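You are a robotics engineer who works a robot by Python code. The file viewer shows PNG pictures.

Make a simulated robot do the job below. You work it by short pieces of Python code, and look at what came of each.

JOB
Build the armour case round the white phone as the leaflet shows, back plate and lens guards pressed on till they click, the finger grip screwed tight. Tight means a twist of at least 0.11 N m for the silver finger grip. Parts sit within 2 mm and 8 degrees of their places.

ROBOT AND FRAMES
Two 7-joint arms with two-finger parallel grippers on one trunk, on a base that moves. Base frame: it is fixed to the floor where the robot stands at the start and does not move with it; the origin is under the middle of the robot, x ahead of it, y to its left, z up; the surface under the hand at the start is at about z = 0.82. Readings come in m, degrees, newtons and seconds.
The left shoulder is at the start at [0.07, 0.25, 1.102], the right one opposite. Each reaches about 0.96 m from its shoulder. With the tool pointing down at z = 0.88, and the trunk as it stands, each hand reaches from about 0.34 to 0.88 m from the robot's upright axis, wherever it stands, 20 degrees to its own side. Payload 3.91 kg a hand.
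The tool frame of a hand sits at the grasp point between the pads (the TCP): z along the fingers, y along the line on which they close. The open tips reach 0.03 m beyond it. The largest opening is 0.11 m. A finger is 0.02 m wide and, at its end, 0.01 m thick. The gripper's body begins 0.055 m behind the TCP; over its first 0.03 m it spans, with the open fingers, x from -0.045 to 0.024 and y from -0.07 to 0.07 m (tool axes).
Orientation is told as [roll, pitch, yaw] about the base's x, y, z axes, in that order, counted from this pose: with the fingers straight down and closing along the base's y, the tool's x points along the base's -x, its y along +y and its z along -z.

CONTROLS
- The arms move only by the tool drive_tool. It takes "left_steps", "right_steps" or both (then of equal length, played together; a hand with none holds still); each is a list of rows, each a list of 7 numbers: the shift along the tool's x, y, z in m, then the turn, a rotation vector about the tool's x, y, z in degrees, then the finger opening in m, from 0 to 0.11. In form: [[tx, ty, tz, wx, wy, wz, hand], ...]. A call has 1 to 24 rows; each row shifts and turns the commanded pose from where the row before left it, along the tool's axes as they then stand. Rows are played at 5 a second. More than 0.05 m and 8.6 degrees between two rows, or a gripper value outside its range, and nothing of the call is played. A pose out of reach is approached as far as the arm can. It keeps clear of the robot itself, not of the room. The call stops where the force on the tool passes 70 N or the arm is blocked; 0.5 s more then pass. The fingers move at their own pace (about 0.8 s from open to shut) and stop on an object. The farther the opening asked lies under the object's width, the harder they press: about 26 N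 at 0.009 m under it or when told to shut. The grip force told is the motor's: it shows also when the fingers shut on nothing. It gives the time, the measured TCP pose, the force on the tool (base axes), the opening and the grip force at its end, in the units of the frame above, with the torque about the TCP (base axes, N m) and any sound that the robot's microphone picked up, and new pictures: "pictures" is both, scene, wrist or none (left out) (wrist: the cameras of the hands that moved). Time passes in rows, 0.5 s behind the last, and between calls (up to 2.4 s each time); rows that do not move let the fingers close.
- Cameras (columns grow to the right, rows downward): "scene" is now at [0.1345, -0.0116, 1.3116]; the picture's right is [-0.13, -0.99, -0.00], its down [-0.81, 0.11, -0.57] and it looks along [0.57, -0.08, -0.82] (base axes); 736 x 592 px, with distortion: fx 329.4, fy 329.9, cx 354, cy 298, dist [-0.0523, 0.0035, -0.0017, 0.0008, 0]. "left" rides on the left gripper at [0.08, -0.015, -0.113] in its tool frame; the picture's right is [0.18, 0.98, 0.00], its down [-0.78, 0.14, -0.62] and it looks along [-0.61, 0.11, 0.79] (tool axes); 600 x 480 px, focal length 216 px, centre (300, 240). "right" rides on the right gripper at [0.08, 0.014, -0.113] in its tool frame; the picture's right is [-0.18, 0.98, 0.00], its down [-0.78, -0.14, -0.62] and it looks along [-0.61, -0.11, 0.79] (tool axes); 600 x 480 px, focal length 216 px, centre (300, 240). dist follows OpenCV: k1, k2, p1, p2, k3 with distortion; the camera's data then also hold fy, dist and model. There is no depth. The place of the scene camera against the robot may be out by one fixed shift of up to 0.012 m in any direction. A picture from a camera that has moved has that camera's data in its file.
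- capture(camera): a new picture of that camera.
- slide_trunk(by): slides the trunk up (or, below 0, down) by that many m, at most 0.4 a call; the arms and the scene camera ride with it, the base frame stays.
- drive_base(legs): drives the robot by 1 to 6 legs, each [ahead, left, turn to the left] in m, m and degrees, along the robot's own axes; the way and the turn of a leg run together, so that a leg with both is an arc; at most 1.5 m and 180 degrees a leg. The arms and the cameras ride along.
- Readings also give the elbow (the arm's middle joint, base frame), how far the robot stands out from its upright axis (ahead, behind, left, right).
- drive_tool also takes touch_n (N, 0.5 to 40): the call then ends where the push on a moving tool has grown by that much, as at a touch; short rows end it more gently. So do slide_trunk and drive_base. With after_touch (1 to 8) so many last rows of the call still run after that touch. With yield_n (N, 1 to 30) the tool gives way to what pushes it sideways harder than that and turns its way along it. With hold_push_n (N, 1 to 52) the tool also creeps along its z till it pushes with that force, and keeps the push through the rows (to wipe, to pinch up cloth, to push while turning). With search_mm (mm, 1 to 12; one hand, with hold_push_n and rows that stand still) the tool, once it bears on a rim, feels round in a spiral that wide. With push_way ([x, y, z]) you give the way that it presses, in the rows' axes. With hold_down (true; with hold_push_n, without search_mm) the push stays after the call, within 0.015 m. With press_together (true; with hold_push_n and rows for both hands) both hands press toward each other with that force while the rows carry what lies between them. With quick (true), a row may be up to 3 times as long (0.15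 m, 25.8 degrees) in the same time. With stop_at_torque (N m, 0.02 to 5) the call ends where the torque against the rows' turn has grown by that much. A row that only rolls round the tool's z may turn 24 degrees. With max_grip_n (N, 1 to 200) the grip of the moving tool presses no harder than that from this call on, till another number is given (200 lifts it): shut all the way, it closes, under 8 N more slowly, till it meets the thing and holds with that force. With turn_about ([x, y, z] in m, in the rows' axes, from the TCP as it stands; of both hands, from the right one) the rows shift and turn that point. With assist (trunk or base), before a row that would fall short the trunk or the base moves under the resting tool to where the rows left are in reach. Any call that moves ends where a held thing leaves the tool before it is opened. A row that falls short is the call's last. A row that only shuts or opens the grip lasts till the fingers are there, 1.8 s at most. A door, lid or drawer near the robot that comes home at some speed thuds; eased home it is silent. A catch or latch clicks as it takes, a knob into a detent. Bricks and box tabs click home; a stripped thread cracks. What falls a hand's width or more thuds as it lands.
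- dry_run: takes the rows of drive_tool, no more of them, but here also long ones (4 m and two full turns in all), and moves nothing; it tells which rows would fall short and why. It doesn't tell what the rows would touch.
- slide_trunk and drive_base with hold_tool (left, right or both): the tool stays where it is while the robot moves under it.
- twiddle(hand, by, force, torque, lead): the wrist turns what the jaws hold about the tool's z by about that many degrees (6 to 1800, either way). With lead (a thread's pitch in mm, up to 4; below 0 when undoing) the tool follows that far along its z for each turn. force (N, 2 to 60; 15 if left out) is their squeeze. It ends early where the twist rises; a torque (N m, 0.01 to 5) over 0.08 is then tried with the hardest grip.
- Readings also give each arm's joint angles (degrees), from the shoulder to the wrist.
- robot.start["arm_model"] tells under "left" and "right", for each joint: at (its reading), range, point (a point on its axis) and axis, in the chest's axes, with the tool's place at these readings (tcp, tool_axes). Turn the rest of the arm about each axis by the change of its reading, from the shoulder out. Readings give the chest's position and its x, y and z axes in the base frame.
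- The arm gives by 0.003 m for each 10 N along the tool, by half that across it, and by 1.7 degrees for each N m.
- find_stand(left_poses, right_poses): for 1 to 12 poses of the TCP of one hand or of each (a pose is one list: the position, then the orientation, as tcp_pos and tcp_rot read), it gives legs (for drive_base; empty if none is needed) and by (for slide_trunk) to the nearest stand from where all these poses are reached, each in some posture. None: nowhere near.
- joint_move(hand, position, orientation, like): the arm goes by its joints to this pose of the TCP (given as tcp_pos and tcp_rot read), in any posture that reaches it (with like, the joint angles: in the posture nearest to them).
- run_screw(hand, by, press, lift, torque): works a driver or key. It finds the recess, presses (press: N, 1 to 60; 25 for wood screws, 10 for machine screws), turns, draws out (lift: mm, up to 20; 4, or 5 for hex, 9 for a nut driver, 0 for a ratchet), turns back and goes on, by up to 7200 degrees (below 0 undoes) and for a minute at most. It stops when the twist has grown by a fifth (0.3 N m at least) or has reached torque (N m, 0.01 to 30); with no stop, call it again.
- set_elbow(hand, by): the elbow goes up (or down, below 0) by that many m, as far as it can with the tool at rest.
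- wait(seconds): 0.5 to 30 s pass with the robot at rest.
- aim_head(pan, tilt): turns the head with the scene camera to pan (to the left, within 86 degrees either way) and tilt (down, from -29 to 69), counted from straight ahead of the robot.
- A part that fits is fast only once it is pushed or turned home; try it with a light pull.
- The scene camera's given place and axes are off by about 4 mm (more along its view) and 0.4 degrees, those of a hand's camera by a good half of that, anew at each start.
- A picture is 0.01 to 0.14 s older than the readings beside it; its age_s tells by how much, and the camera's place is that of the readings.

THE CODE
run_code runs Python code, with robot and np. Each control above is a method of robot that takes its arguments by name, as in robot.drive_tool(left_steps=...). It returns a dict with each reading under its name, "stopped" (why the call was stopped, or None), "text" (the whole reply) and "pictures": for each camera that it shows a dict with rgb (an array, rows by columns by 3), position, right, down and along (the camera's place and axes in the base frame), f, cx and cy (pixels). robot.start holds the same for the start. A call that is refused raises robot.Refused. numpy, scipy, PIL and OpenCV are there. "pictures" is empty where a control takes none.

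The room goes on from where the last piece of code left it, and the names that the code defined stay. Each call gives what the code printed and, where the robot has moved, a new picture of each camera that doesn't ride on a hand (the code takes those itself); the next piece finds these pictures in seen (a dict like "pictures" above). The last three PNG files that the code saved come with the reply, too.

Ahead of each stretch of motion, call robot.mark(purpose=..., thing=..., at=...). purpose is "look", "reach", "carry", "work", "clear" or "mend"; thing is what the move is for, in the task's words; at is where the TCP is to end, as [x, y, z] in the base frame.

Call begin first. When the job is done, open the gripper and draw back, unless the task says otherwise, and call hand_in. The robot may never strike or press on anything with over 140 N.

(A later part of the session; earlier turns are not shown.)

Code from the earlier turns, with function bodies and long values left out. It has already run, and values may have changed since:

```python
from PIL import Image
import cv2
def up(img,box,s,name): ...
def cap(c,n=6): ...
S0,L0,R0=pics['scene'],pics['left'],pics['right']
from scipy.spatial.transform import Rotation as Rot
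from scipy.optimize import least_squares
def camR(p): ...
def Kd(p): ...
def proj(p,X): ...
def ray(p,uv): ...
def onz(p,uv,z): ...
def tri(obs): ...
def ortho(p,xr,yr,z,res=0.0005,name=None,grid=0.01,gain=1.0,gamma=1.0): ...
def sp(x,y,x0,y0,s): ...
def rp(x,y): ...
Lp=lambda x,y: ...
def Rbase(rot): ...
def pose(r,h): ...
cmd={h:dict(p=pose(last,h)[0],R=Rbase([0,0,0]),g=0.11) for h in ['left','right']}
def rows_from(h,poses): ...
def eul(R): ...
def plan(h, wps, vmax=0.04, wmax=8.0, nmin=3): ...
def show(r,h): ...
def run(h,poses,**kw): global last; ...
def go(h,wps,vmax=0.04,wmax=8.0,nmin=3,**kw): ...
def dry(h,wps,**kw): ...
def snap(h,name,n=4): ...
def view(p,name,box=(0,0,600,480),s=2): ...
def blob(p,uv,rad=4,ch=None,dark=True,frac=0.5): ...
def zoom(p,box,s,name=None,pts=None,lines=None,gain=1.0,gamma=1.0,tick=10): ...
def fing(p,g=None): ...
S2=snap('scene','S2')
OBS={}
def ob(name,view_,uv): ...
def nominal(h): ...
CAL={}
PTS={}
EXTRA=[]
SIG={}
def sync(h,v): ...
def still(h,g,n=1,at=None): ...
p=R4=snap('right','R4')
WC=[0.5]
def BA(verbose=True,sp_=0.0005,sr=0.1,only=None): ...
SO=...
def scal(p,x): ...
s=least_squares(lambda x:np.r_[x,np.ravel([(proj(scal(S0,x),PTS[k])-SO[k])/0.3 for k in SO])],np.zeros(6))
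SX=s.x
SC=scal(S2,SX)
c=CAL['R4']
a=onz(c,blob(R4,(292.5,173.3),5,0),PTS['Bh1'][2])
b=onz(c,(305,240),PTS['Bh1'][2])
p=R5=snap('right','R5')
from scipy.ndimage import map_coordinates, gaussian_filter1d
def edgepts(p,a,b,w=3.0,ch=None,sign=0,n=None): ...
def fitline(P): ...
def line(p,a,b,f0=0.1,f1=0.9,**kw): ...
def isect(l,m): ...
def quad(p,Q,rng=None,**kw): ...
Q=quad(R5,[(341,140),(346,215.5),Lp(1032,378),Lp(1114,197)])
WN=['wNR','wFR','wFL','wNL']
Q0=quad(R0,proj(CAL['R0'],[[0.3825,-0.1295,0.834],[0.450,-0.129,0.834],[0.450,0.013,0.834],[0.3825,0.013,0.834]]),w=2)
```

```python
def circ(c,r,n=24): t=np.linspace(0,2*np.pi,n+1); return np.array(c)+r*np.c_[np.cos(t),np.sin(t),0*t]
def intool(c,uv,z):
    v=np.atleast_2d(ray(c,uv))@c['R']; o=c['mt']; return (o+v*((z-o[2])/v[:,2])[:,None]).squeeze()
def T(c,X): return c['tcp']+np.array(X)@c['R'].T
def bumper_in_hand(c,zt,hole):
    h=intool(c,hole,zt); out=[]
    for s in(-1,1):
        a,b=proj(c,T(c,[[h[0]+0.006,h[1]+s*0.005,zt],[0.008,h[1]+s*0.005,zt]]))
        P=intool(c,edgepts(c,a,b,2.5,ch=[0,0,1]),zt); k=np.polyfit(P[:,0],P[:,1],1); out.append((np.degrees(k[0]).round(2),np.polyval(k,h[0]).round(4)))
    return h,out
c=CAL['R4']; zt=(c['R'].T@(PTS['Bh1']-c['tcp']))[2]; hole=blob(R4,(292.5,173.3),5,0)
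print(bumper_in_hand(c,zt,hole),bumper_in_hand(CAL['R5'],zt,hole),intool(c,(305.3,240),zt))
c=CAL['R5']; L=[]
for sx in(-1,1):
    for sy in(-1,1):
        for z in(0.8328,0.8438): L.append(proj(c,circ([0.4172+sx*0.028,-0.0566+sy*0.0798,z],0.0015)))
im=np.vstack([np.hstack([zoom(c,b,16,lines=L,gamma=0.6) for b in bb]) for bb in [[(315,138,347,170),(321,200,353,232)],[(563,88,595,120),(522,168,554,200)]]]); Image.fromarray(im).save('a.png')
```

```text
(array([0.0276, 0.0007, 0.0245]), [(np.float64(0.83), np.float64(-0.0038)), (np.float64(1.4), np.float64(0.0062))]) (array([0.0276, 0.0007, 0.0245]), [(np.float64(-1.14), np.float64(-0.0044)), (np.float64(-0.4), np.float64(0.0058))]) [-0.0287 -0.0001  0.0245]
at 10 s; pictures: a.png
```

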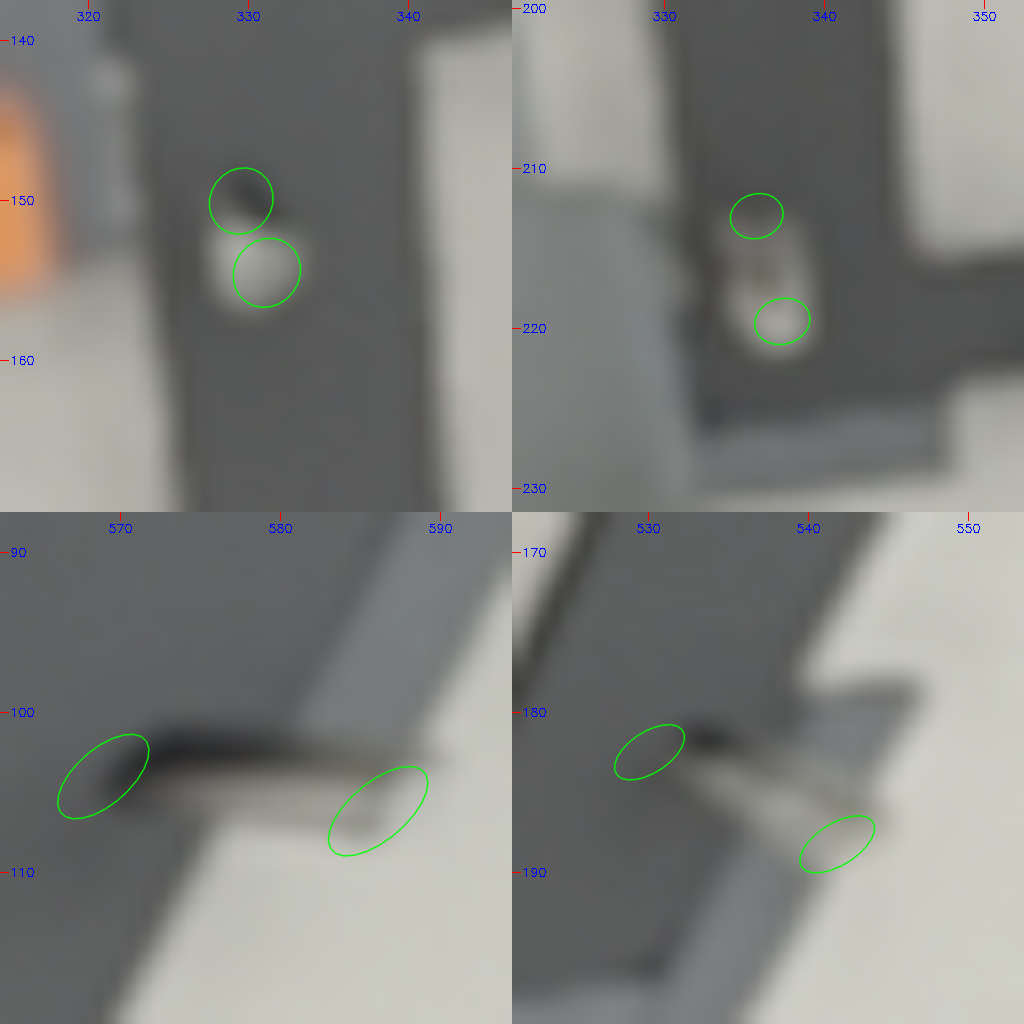

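```python
sync('right','R5')
r=go('right',[([0.4168,-0.1372,0.879],0.1,0)],vmax=0.012)
p=R6=snap('right','R6'); view(p,'a.png'); zoom(p,(250,110,420,280),7,'b.png',gamma=0.7)
```

```text
t 11.2 stop: None | pos [0.4178, -0.1367, 0.8775] rot [0.1, 0.2, 0.1] F [0.2, 0.7, 0.2] M [-0.03, -0.01, -0.01] gap 0.0086 grip 19.7 q [87.5, 42.5, -93.2, 130.0, -94.7, 87.3, -92.5]
   right joints allow a turn about the tool's z of : [260.0, -80.0]
   cmd [ 0.4168 -0.1372  0.879 ] [0.  0.  0.1]
R6 cam in tool [ 0.0786  0.0146 -0.1119] in cmd [ 0.0772  0.0149 -0.1107] [-27.7987 -33.0951  96.1808]
at 11 s; pictures: scene, a.png, b.png
```

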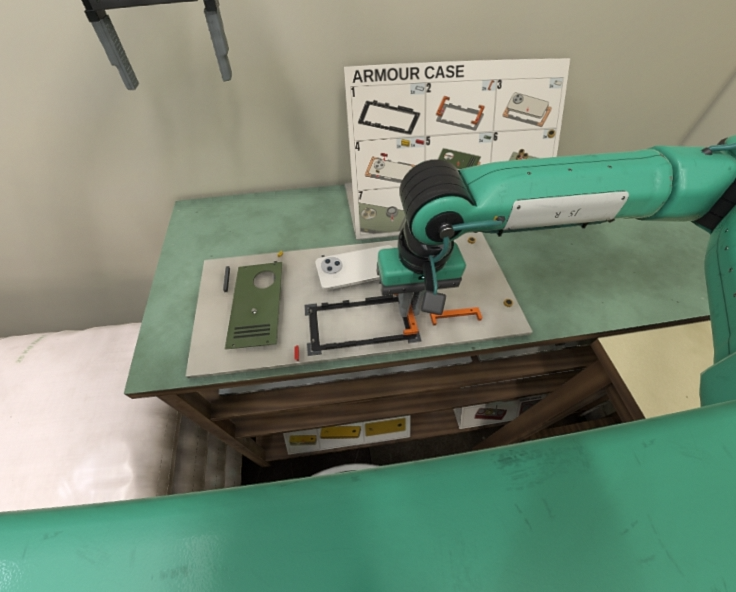

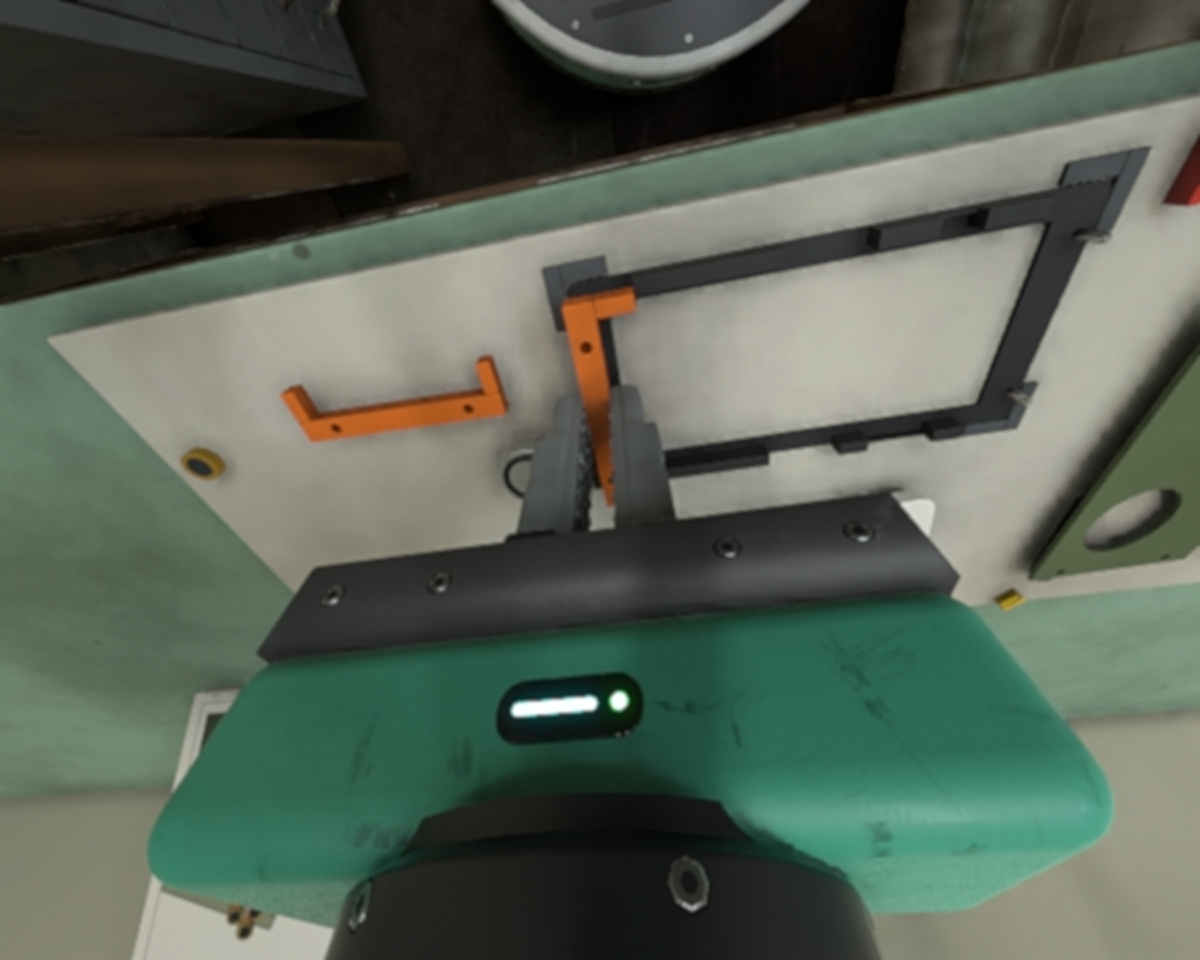

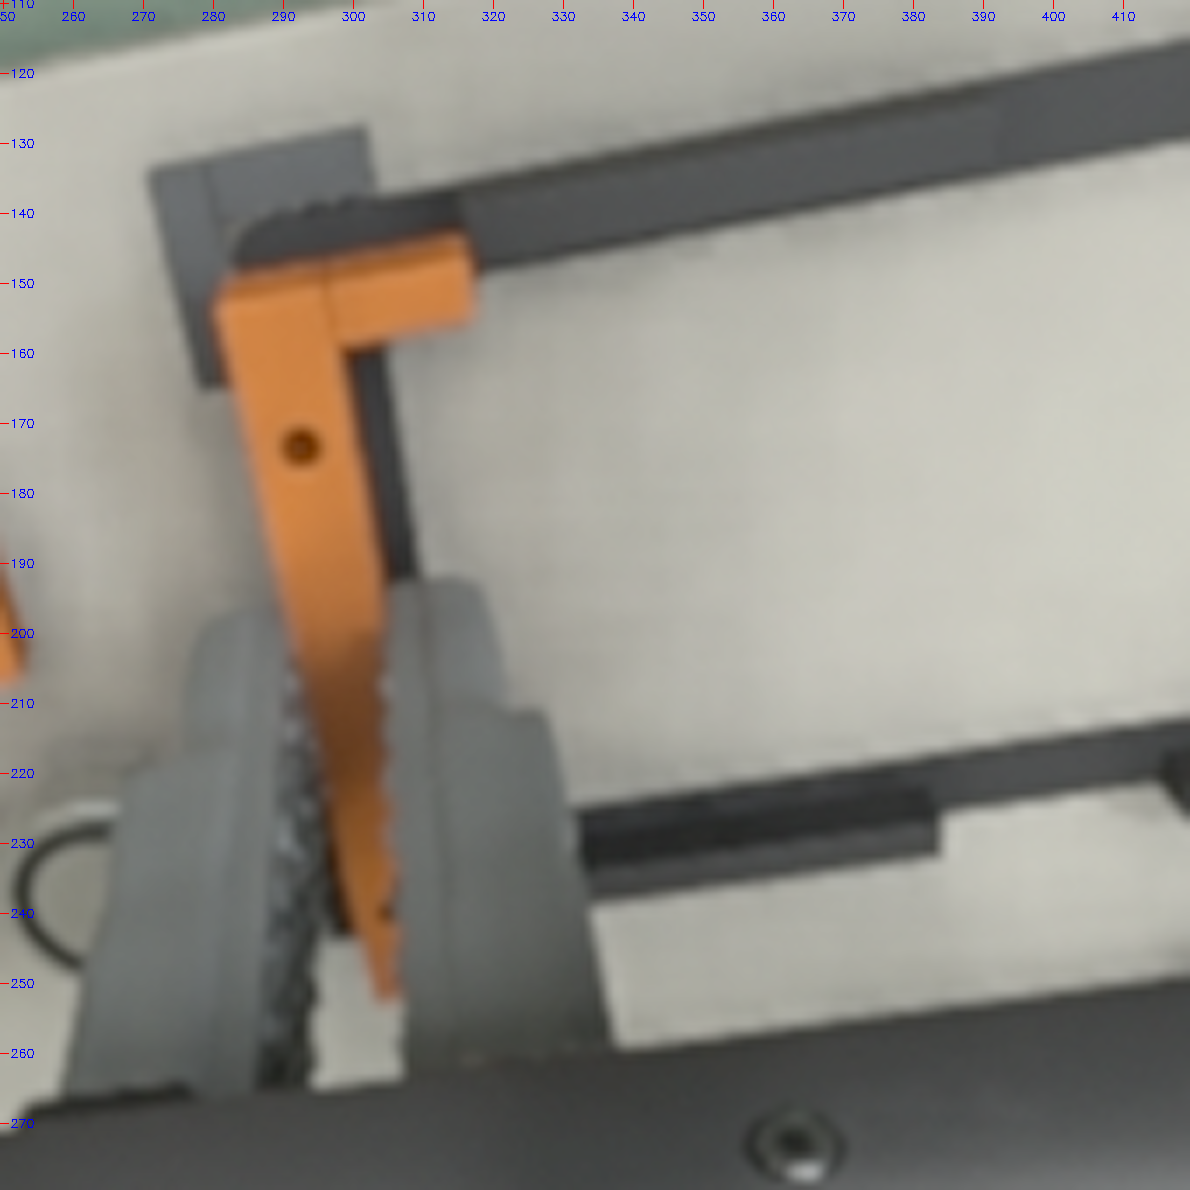

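```python
BA(False)
c=CAL['R6']
Q=quad(R6,proj(c,[PTS[k] for k in WN]),rng=[(0.2,0.48),(0.2,0.9),(0.1,0.9),(0.1,0.85)],w=2.5)
for k,q in zip(WN,Q): ob(k,'R6',q)
def auto(v,ks):
    c=CAL[v]
    for k in ks:
        X=PTS[k]; r={'g':0.0062,'A':0.0035,'B':0.0035,'l':0.0075}[k[0]]
        uv=proj(c,X); rad=np.linalg.norm(proj(c,circ(X,r))-uv,axis=1).mean()
        q=blob(c,uv,int(round(rad)),0); ob(k,v,q); print(k,(q-uv).round(1),end='; ')
    print()
auto('R6',['g1','Ah1','Ah2']); ob('matNR','R6',Lp(46,340))
ob('spot','R5',blob(R5,Lp(390,234),7)); ob('spot','R6',blob(R6,Lp(302,251),7)); ob('spot','R0',blob(R0,rp(1038,760),4)); SIG['spot']=0.5
BA(only=['R6'])
c=CAL['R6']; zt=(CAL['R4']['R'].T@(PTS['Bh1']-CAL['R4']['tcp']))[2]; ht=intool(c,hole,zt); print(ht)
pn=onz(CAL['R5'],(330.5,155.0),0.8428); pf=onz(CAL['R5'],(337.3,219.4),0.8428); print('pins',pn,pf)
print('holes',T(c,ht+[0,0,0.0085]),T(c,ht+[-0.056,0,0.0085]))
```

```text
cost 9.1 mountL [ 0.63  0.25  0.25 -0.1   0.14  0.2 ] mountR [-1.33  0.4  -0.27  0.05 -0.13 -0.03] sd [1.34 1.39 1.42 0.18 0.21 0.22 1.09 1.05 1.42 0.11 0.14 0.15]
g1 [1.3 0.5]; Ah1 [1.2 0.3]; Ah2 [1.3 0.4]; 
cost 12.0 mountL [ 0.62  0.33  0.28 -0.12  0.14  0.2 ] mountR [-0.89  0.76 -0.3   0.03 -0.15  0.04] sd [1.33 1.39 1.42 0.18 0.2  0.22 1.01 0.99 1.42 0.11 0.13 0.14]
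R6 tcp [ 0.4183 -0.1367  0.8773] [0.16 0.12 0.09] dev [-0.7 -0.6  0.4  0.2 -0.2 -0.2] -cmd [ 1.5  0.5 -1.7]
g1 [ 0.419  -0.316   0.8364] [1.  1.  1.5] R0:0.1 R1:0.1 R2:0.2 R3:0.1 R4:0.2 R5:0.1 R6:0.1
Ah2 [ 0.4102 -0.2435  0.8394] [1.  0.9 1.5] R0:0.2 R1:0.1 R2:0.1 R3:0.1 R4:0.0 R5:0.0 R6:0.1
matNR [ 0.3596 -0.335   0.8312] [1.  1.  1.6] R0:0.4 R1:0.4 R2:0.1 R3:0.2 R5:0.4 R6:0.3
wNR [ 0.3841 -0.1269  0.8321] [1.  1.  1.6] R5:0.0 R0:0.2 R6:0.1
wFR [ 0.4501 -0.1272  0.8321] [1.1 1.  1.6] R5:0.1 R0:0.2 R6:0.2
wFL [0.45   0.0152 0.8321] [1.2 1.3 1.6] R5:0.0 R0:0.3 R6:0.2
wNL [0.3839 0.0148 0.8321] [1.2 1.2 1.6] R5:0.0 R0:0.3 R6:0.1
Ah1 [ 0.4114 -0.1875  0.8394] [1.  1.  1.5] R5:0.1 R0:0.1 R6:0.1
spot [ 0.3507 -0.2318  0.819 ] [1.  1.1 1.8] R5:0.1 R6:0.0 R0:0.1
[0.0279 0.001  0.0246]
pins [ 0.3896 -0.1362  0.8428] [ 0.4455 -0.1358  0.8428]
holes [ 0.3903 -0.1356  0.8442] [ 0.4463 -0.1356  0.8441]
at 11 s; pictures: none, as the robot has not moved
```

```python
sync('right','R6')
def lower(h,dxy,dz,step=0.002,g=0.0,dyaw=0,**kw):
    p=cmd[h]['p']+[dxy[0],dxy[1],0]; R=Rot.from_euler('z',dyaw,degrees=True).as_matrix()@cmd[h]['R']; n=int(np.ceil(dz/step))
    ps=[(p-[0,0,dz*i/n],R,g) for i in range(0 if np.any(dxy) or dyaw else 1,n+1)]
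    return run(h,ps,**kw)
r=lower('right',(-0.0009,-0.0004),0.012,0.0015,touch_n=4)
p=R7=snap('right','R7'); zoom(p,(250,110,420,280),7,'b.png',gamma=0.7)
```

```text
t 13.8 stop: stopped in row 9 (right hand): the force on the tool changed by as much as was asked; the commanded pose now lies on the row's line, as far along as the tool got | pos [0.4155, -0.1385, 0.8658] rot [0.1, 0.2, 0.1] F [0.1, 0.4, -0.1] M [0.0, -0.01, 0.01] gap 0.0086 grip 19.2 q [86.3, 42.7, -93.9, 130.0, -96.4, 86.6, -92.5]
   right joints allow a turn about the tool's z of : [270.0, -80.0]
   stopped in row 9 (right hand) : the force on the tool changed by as much as was asked; the commanded pose now lies on the row's line, as far along as the tool got
   cmd [ 0.4155 -0.1385  0.8658] [0.1631 0.117  0.0904]
R7 cam in tool [ 0.0786  0.0159 -0.1135] in cmd [ 0.0784  0.016  -0.1136] [-27.7578 -33.0241  96.2055]
at 14 s; pictures: scene, b.png
```

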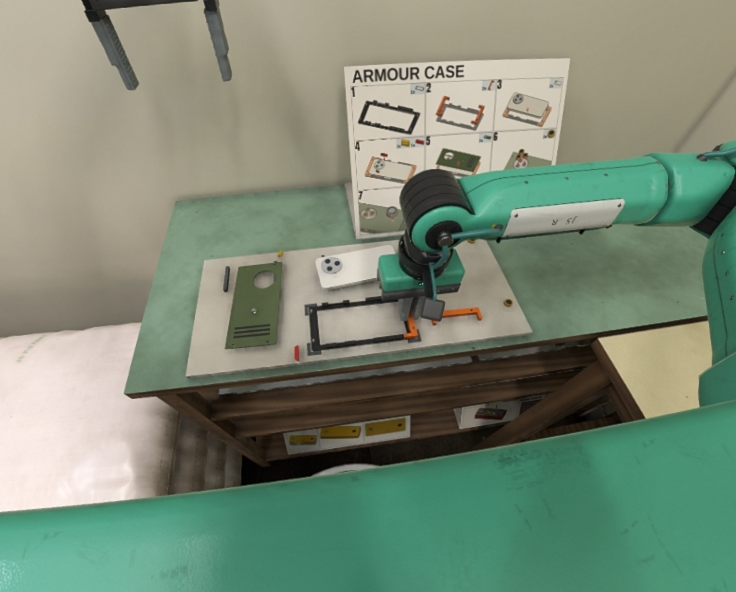

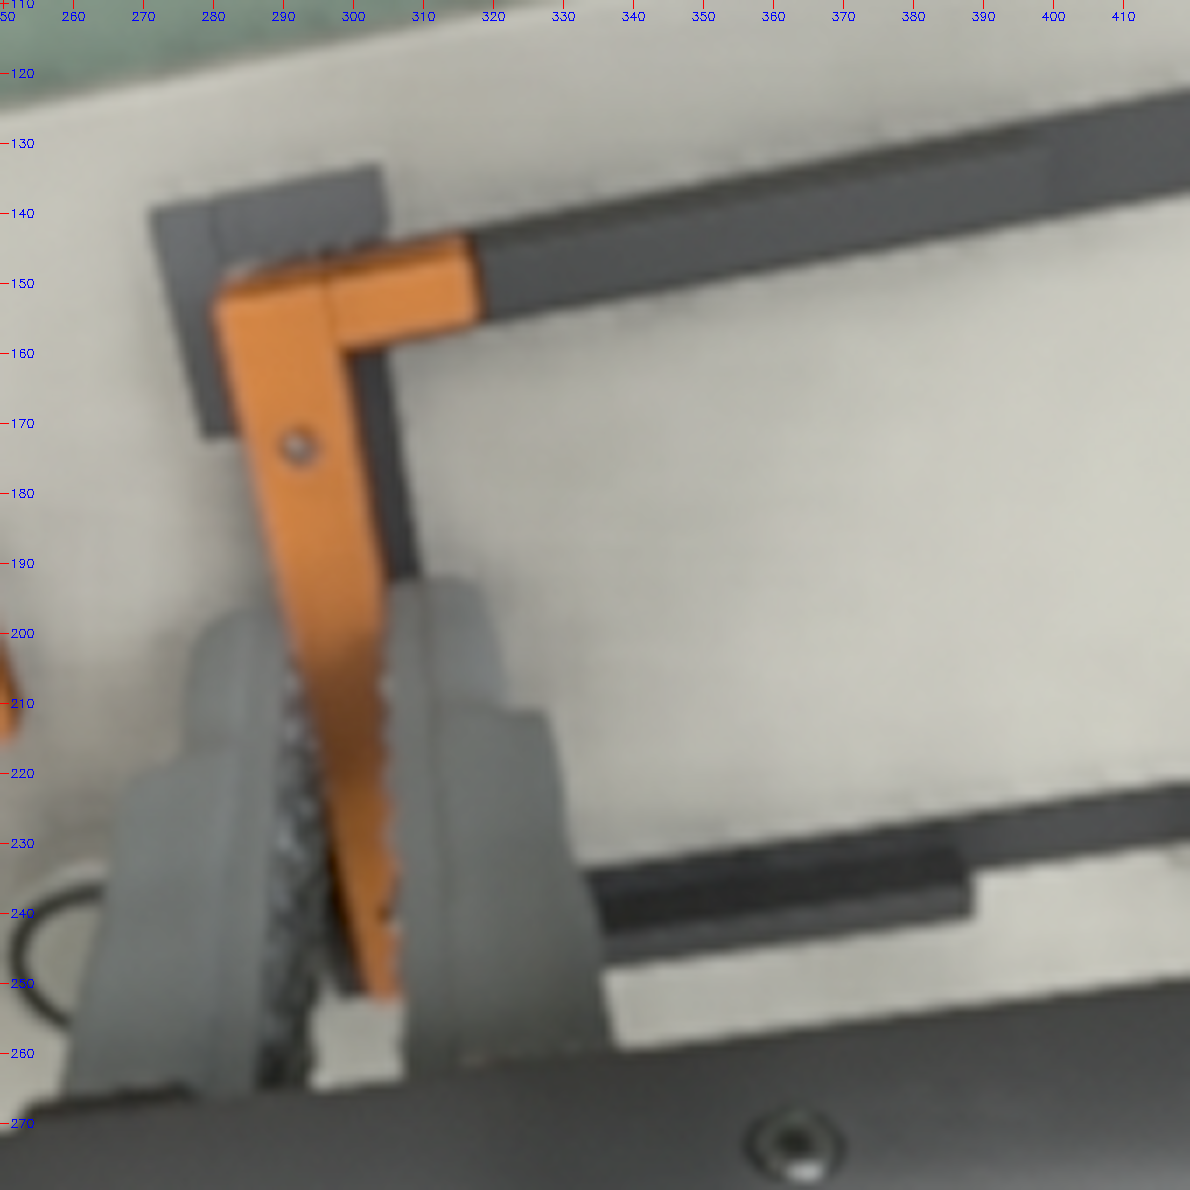

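```python
robot.mark(purpose='clear',thing='orange bumper',at=[0.416,-0.138,0.866])
r=run('right',still('right',0.028))
cmd['right']['p']=np.array([0.4163,-0.1378,0.866])
robot.mark(purpose='reach',thing='second orange bumper',at=[0.4108,-0.2155,0.8635])
r=go('right',[([0.4163,-0.139,0.886],-3,0.03),([0.413,-0.18,0.897],-48,0.032),([0.4108,-0.213,0.886],-86,0.032),([0.4108,-0.2155,0.874],-91.2,0.032)],vmax=0.025,wmax=8.4)
p=R8=snap('right','R8'); view(p,'a.png'); zoom(p,(220,110,390,280),7,'b.png',gamma=0.7)
```

```text
t 14.3 stop: None | pos [0.4183, -0.1379, 0.8665] rot [0.1, 0.2, 0.1] F [-0.2, -1.2, 0.4] M [0.0, 0.03, 0.02] gap 0.0276 grip 0.0 q [86.2, 42.7, -94.0, 129.8, -96.4, 86.6, -92.7]
   left_mean force : [-0.02, 0.23, 0.23]
   right_mean force : [0.07, -0.14, -0.16]
   right joints allow a turn about the tool's z of : [270.0, -80.0]
   cmd [ 0.4155 -0.1385  0.8658] [0.1631 0.117  0.0904]
t 18.4 stop: None | pos [0.4124, -0.2151, 0.8742] rot [0.1, -0.1, -91.1] F [-1.3, -0.1, -0.2] M [-0.03, 0.01, 0.04] gap 0.0306 grip 0.0 q [85.7, 56.3, -92.2, 133.6, -96.0, 87.4, -11.4]
   right joints allow a turn about the tool's z of : [180.0, -160.0]
   cmd [ 0.4108 -0.2155  0.874 ] [  0.    0.  -91.2]
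R8 cam in tool [ 0.0794  0.0138 -0.1124] in cmd [ 0.08    0.015  -0.1125] [-27.5571 -32.9915  96.1799]
at 18 s; pictures: scene, a.png, b.png
```

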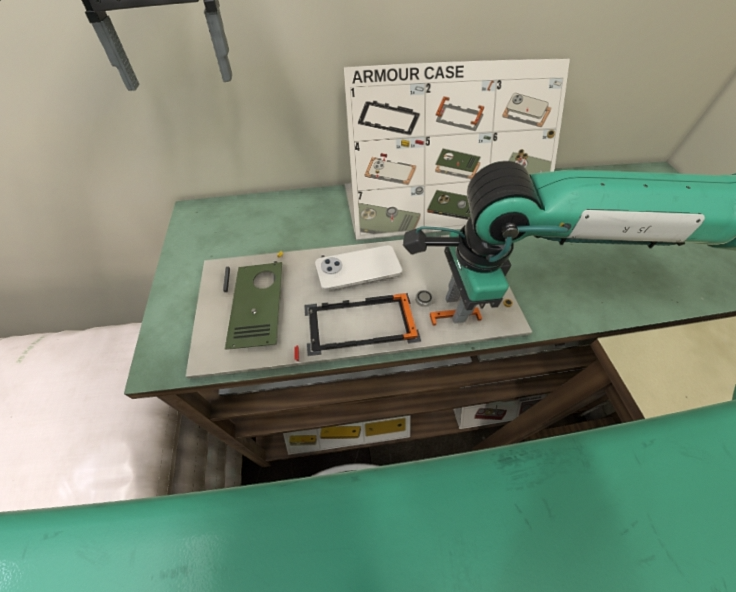

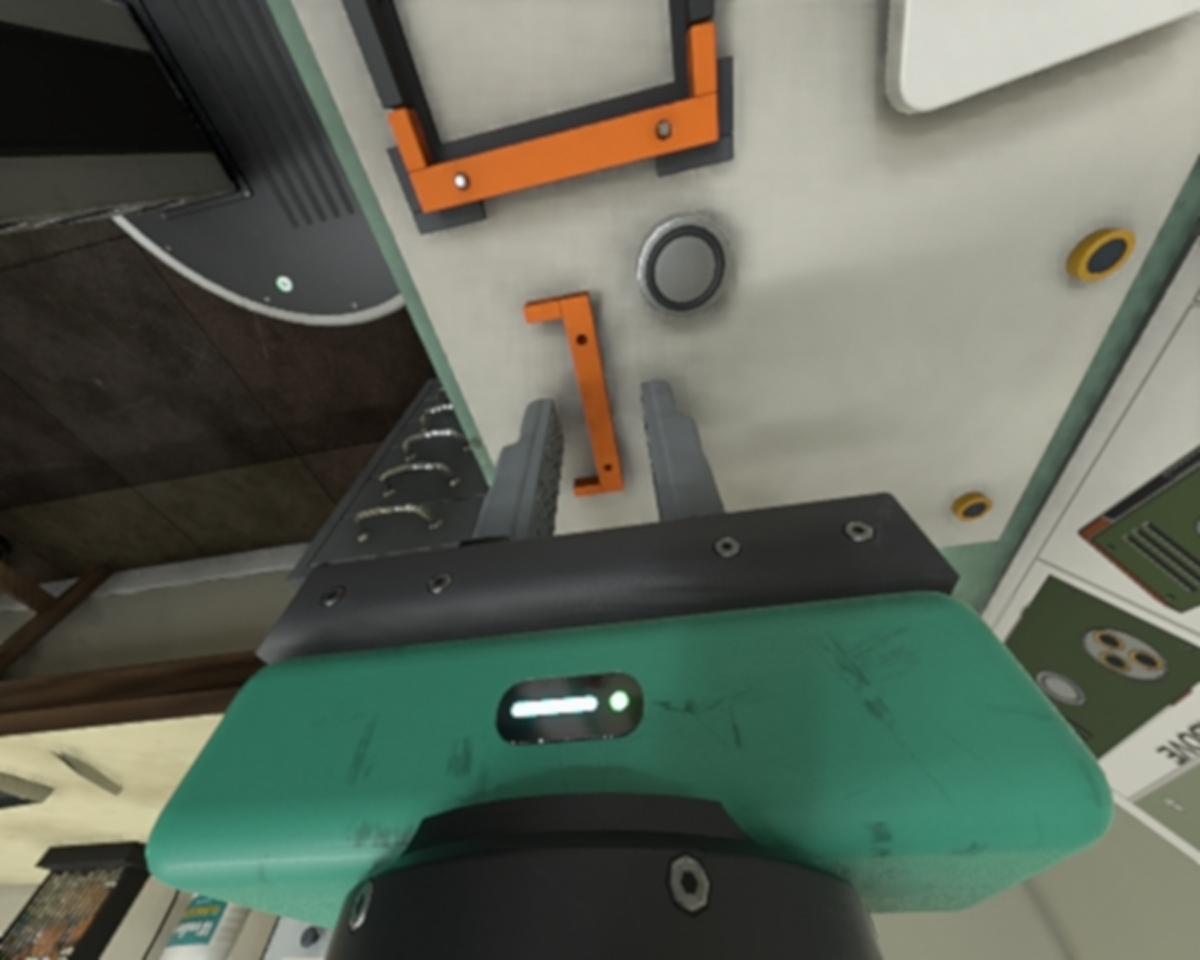

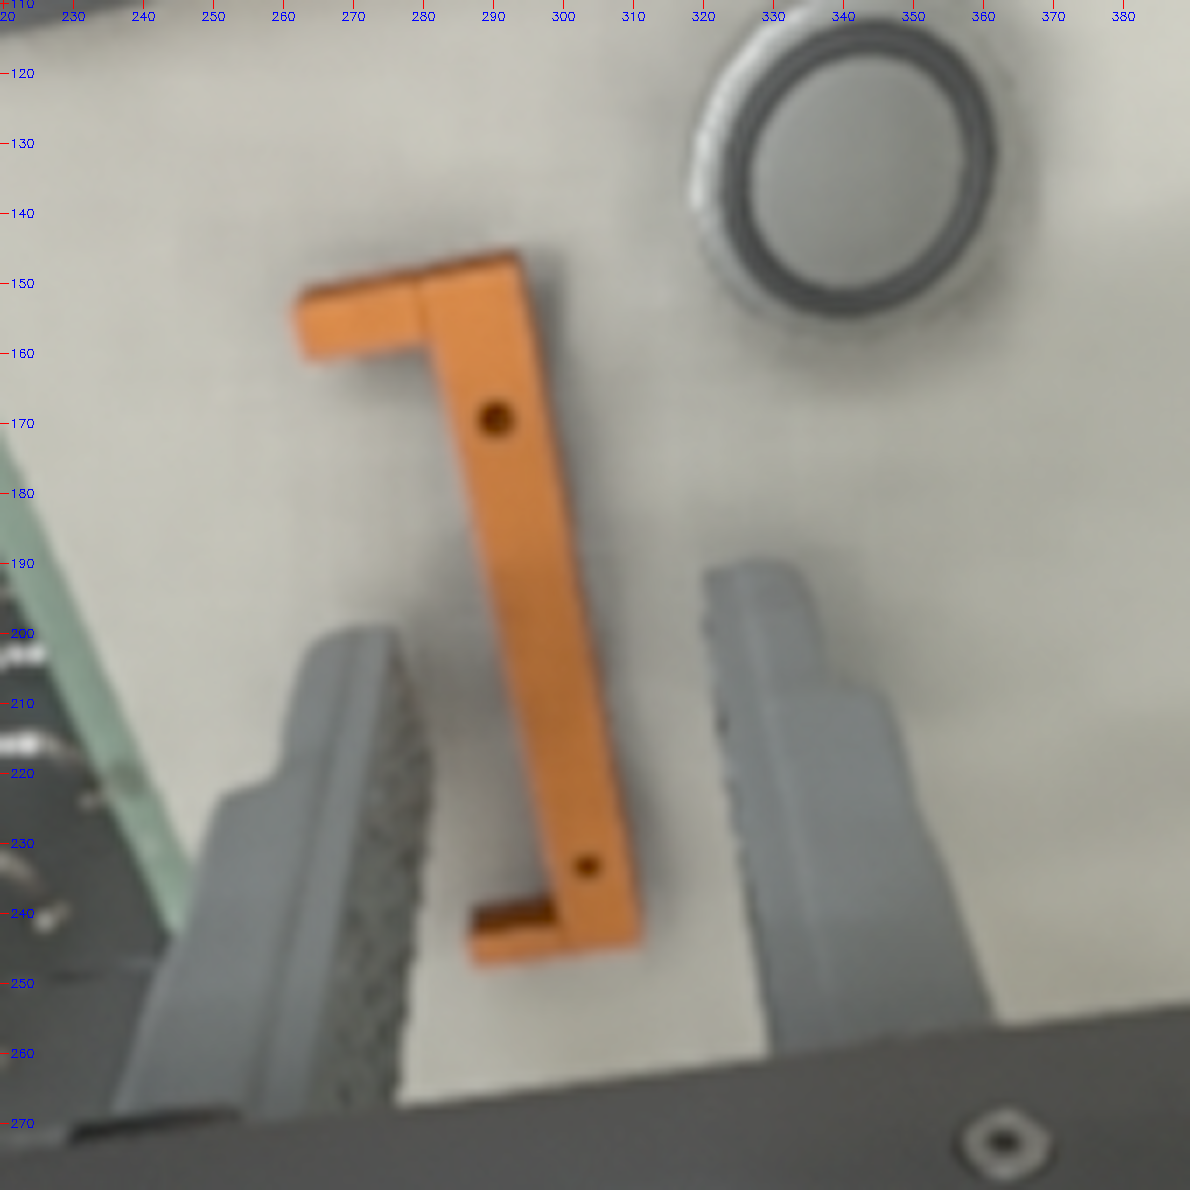

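```python
BA(False)
auto('R8',['g2','Ah1','Ah2']); auto('R7',['g1','Ah1','Ah2'])
Q=quad(R7,proj(CAL['R7'],[PTS[k] for k in WN]),rng=[(0.1,0.4),(0.2,0.9),(0.1,0.9),(0.1,0.85)],w=2.5)
for k,q in zip(WN,Q): ob(k,'R7',q)
ob('g3','R8',blob(R8,Lp(972,508),8,0)); ob('g3','R0',blob(R0,rp(1148,113),4,0)); SIG['g3']=0.4
EXTRA.append(lambda X,C:[(X['g3'][2]-X['g2'][2])/0.0002])
BA(only=['R8','R7'])
c=CAL['R8']; print('pins',onz(c,Lp(461,180),0.8428),onz(c,Lp(663,129),0.8428))
m=(PTS['Ah1']+PTS['Ah2'])/2; d=PTS['Ah2']-PTS['Ah1']; yaw=np.degrees(np.arctan2(d[1],d[0])); print(m,yaw)
sync('right','R8')
ps=plan('right',[([m[0],m[1],m[2]+0.024],yaw,0.024)],vmax=0.01)
r=run('right',ps+still('right',0.0,1,ps[-1]),max_grip_n=20)
p=R9=snap('right','R9'); zoom(p,(220,110,390,280),7,'b.png',gamma=0.7)
```

```text
cost 12.0 mountL [ 0.62  0.33  0.28 -0.12  0.14  0.2 ] mountR [-0.89  0.76 -0.3   0.03 -0.15  0.04] sd [1.33 1.39 1.42 0.18 0.2  0.22 1.01 0.99 1.42 0.11 0.13 0.14]
g2 [-0.2  1. ]; Ah1 [0.9 1. ]; Ah2 [0.5 0.6]; 
g1 [-0.5 -0.6]; Ah1 [-0.2 -1. ]; Ah2 [-0.2 -0.9]; 
cost 15.5 mountL [ 0.71  0.28  0.24 -0.11  0.16  0.21] mountR [-0.82  0.12 -0.26  0.02 -0.14  0.02] sd [1.3  1.36 1.41 0.17 0.19 0.21 0.53 0.47 1.41 0.09 0.12 0.13]
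R7 tcp [ 0.4165 -0.1374  0.8666] [0.18 0.15 0.1 ] dev [ 0.5  0.4  0.8  0.2 -0.2 -0.1] -cmd [1.  1.1 0.8]
R8 tcp [ 0.4121 -0.2152  0.874 ] [  0.11  -0.05 -91.09] dev [-0.1  0.2  0.1  0.1 -0.1 -0. ] -cmd [ 1.3  0.3 -0. ]
g1 [ 0.4187 -0.3167  0.8362] [0.5 0.5 1.5] R0:0.1 R1:0.1 R2:0.2 R3:0.2 R4:0.2 R5:0.1 R6:0.1 R7:0.2
g2 [ 0.5799 -0.196   0.8362] [0.6 0.6 1.5] R0:0.0 R1:0.3 R2:0.2 L0:0.2 R3:0.0 R4:0.1 R8:0.1
Ah2 [ 0.4099 -0.2441  0.8392] [0.4 0.4 1.5] R0:0.2 R1:0.1 R2:0.1 R3:0.1 R4:0.0 R5:0.1 R6:0.1 R8:0.1 R7:0.1
wNR [ 0.3838 -0.1276  0.8321] [0.5 0.4 1.5] R5:0.1 R0:0.3 R6:0.1 R7:0.2
wFR [ 0.4497 -0.1279  0.8321] [0.5 0.5 1.5] R5:0.2 R0:0.2 R6:0.1 R7:0.2
wFL [0.4495 0.0143 0.8321] [0.7 0.7 1.5] R5:0.0 R0:0.4 R6:0.1 R7:0.2
wNL [0.3836 0.014  0.8321] [0.6 0.7 1.5] R5:0.0 R0:0.3 R6:0.1 R7:0.1
Ah1 [ 0.4112 -0.1881  0.8391] [0.4 0.4 1.5] R5:0.2 R0:0.1 R6:0.0 R8:0.1 R7:0.2
g3 [ 0.5744 -0.3051  0.8362] [0.7 0.8 1.5] R8:0.0 R0:0.1
pins [ 0.3892 -0.137   0.8428] [ 0.4448 -0.1371  0.8428]
[ 0.4105 -0.2161  0.8391] -91.30454478959354
t 20.4 stop: None | pos [0.4088, -0.2156, 0.8638] rot [0.2, 0.1, -91.7] F [-0.1, 0.2, 0.7] M [0.0, 0.0, -0.01] gap 0.0088 grip 18.2 q [84.4, 56.4, -92.8, 134.0, -97.8, 86.7, -10.5]
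   right joints allow a turn about the tool's z of : [180.0, -160.0]
   cmd [ 0.4105 -0.2161  0.8631] [  0.       0.     -91.3045]
R9 cam in tool [ 0.0807  0.0149 -0.1123] in cmd [ 0.0808  0.0133 -0.1132] [-27.654  -32.9524  96.0033]
at 20 s; pictures: scene, b.png
```

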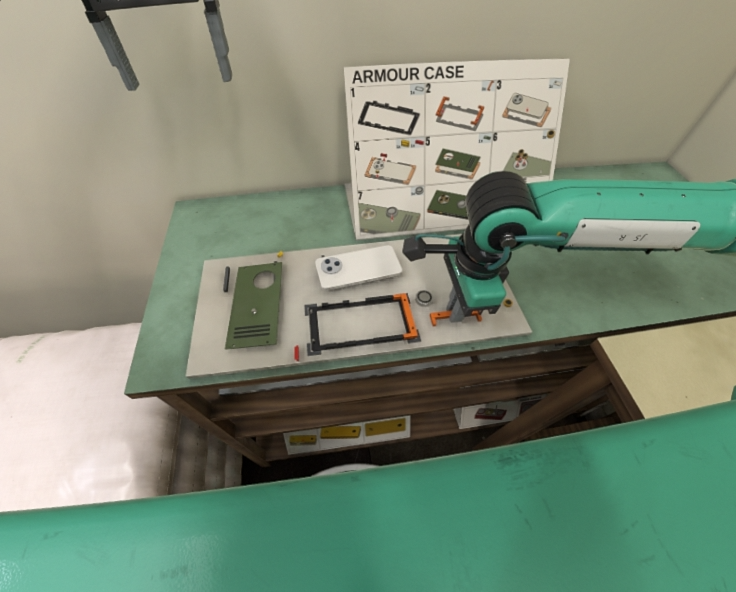

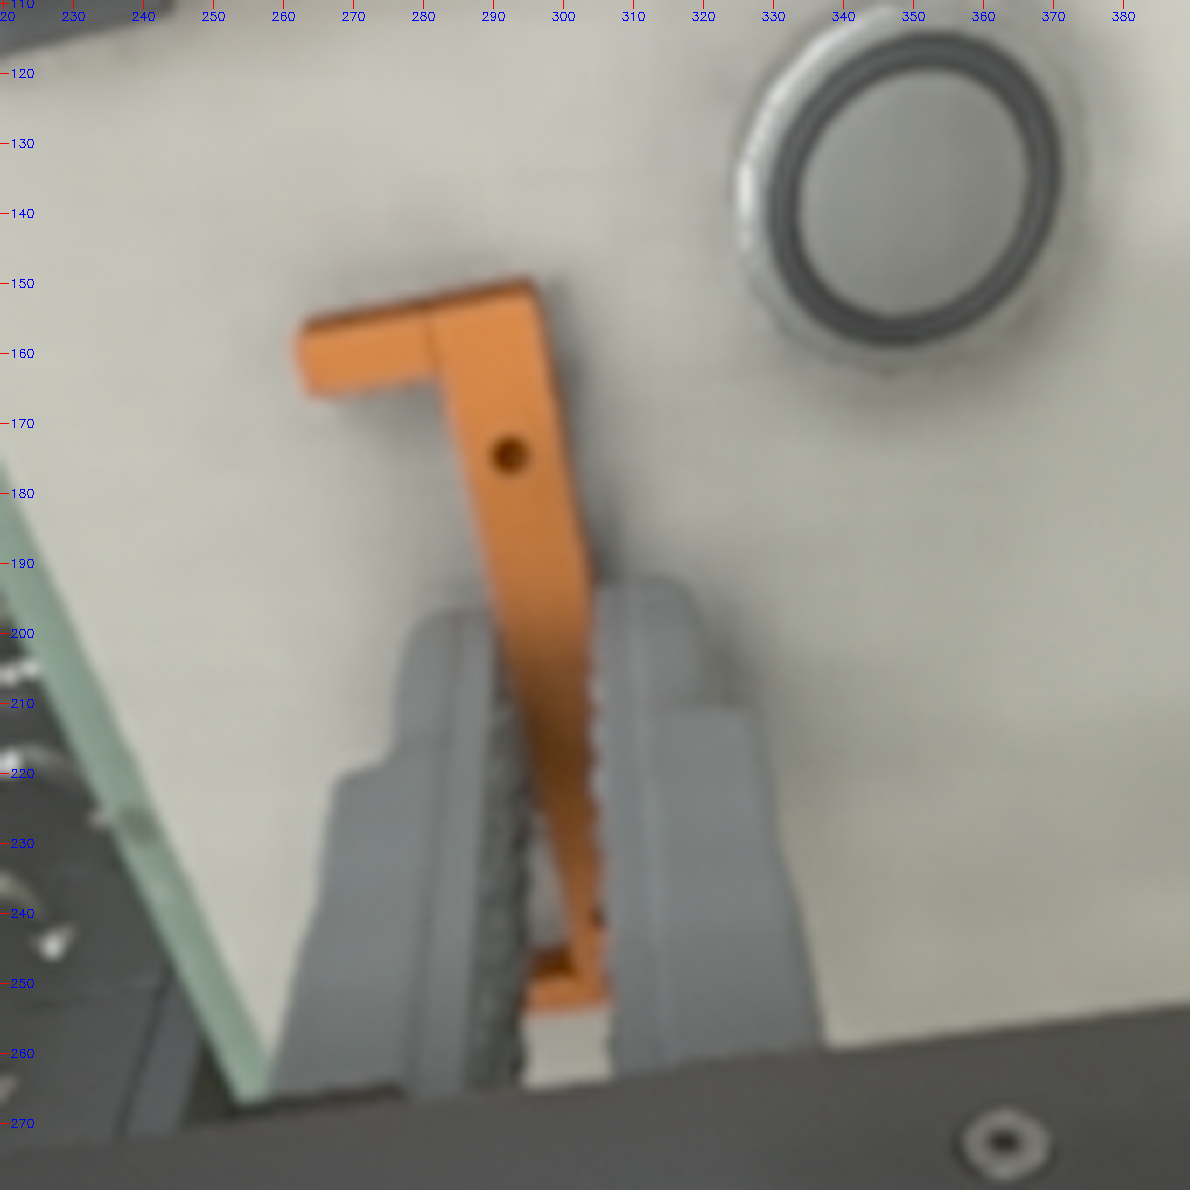

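```python
BA(False); auto('R9',['g2','g3']); ob('spot','R8',blob(R8,(237,221),5)); ob('spot','R9',blob(R9,(239.5,227.5),5)); SIG['spot']=1.0
ob('pNR','R8',blob(R8,Lp(461,180),5,2,False)); ob('pFR','R8',blob(R8,Lp(663,129),5,2,False))
for k in('pNR','pFR'): ob(k,'R9',blob(R9,proj(CAL['R9'],onz(CAL['R8'],OBS[k]['R8'],0.8428)),5,2,False))
BA(only=['R9'])
c=CAL['R9']; ztA=(c['R'].T@(PTS['Ah1']-c['tcp']))[2]; holeA=blob(R9,(292.5,174.5),5,0); htA=intool(c,holeA,ztA); print(htA)
sync('right','R9')
tgt=[0.389+htA[0],0.0235-htA[1],0.8805]
w=[([0.4098,-0.2145,0.886],-89,0),([0.413,-0.11,0.908],-48,0),([tgt[0],0.012,0.893],-5,0),(tgt,0.0,0)]
dry('right',w,vmax=0.03,wmax=8.4)
robot.mark(purpose='carry',thing='second orange bumper',at=[tgt[0],tgt[1],0.866])
r=go('right',w,vmax=0.03,wmax=8.4)
p=R10=snap('right','R10'); view(p,'a.png'); zoom(p,(220,110,390,280),7,'b.png',gamma=0.7)
```

```text
cost 15.5 mountL [ 0.71  0.28  0.24 -0.11  0.16  0.21] mountR [-0.82  0.12 -0.26  0.02 -0.14  0.03] sd [1.3  1.36 1.41 0.17 0.19 0.21 0.53 0.47 1.41 0.09 0.12 0.13]
g2 [0.  0.4]; g3 [ 0.4 -0.2]; 
cost 29.4 mountL [ 0.73  0.27  0.24 -0.1   0.16  0.21] mountR [-0.84 -0.03 -0.25 -0.01 -0.12  0.03] sd [1.3  1.36 1.41 0.17 0.19 0.21 0.49 0.42 1.41 0.09 0.12 0.13]
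R9 tcp [ 0.4092 -0.215   0.8634] [  0.22   0.1  -91.64] dev [-0.1  0.5 -0.3 -0.2 -0.1 -0.4] -cmd [-1.3  1.1  0.2]
g2 [ 0.5798 -0.1961  0.8362] [0.5 0.5 1.5] R0:0.0 R1:0.3 R2:0.2 L0:0.2 R3:0.0 R4:0.1 R8:0.1 R9:0.0
spot [ 0.3496 -0.2282  0.8276] [0.5 1.1 2.3] R5:0.5 R6:1.8 R0:4.8 R8:2.8 R9:1.2
g3 [ 0.5744 -0.3049  0.8362] [0.7 0.7 1.5] R8:0.2 R0:0.1 R9:0.2
pNR [ 0.4753 -0.1355  1.1626] [112.3   2.5 415.7] R8:0.0 R9:0.0
pFR [ 0.4423 -0.1371  0.8647] [ 2.   0.4 15.4] R8:0.0 R9:0.0
[0.0273 0.0002 0.0243]
18 rows; every row is in reach
t 25.1 stop: None | pos [0.4159, 0.0218, 0.8788] rot [-0.1, 0.0, 0.0] F [-0.2, -0.4, -0.9] M [0.02, 0.01, -0.07] gap 0.0088 grip 18.4 q [88.1, 16.7, -92.3, 117.0, -93.1, 88.4, -79.6]
   right joints allow a turn about the tool's z of : [250.0, -90.0]
   cmd [0.4163 0.0233 0.8805] [0. 0. 0.]
R10 cam in tool [ 0.079   0.0155 -0.114 ] in cmd [ 0.0794  0.0142 -0.1123] [-27.4951 -33.1771  96.1995]
at 25 s; pictures: scene, a.png, b.png
```

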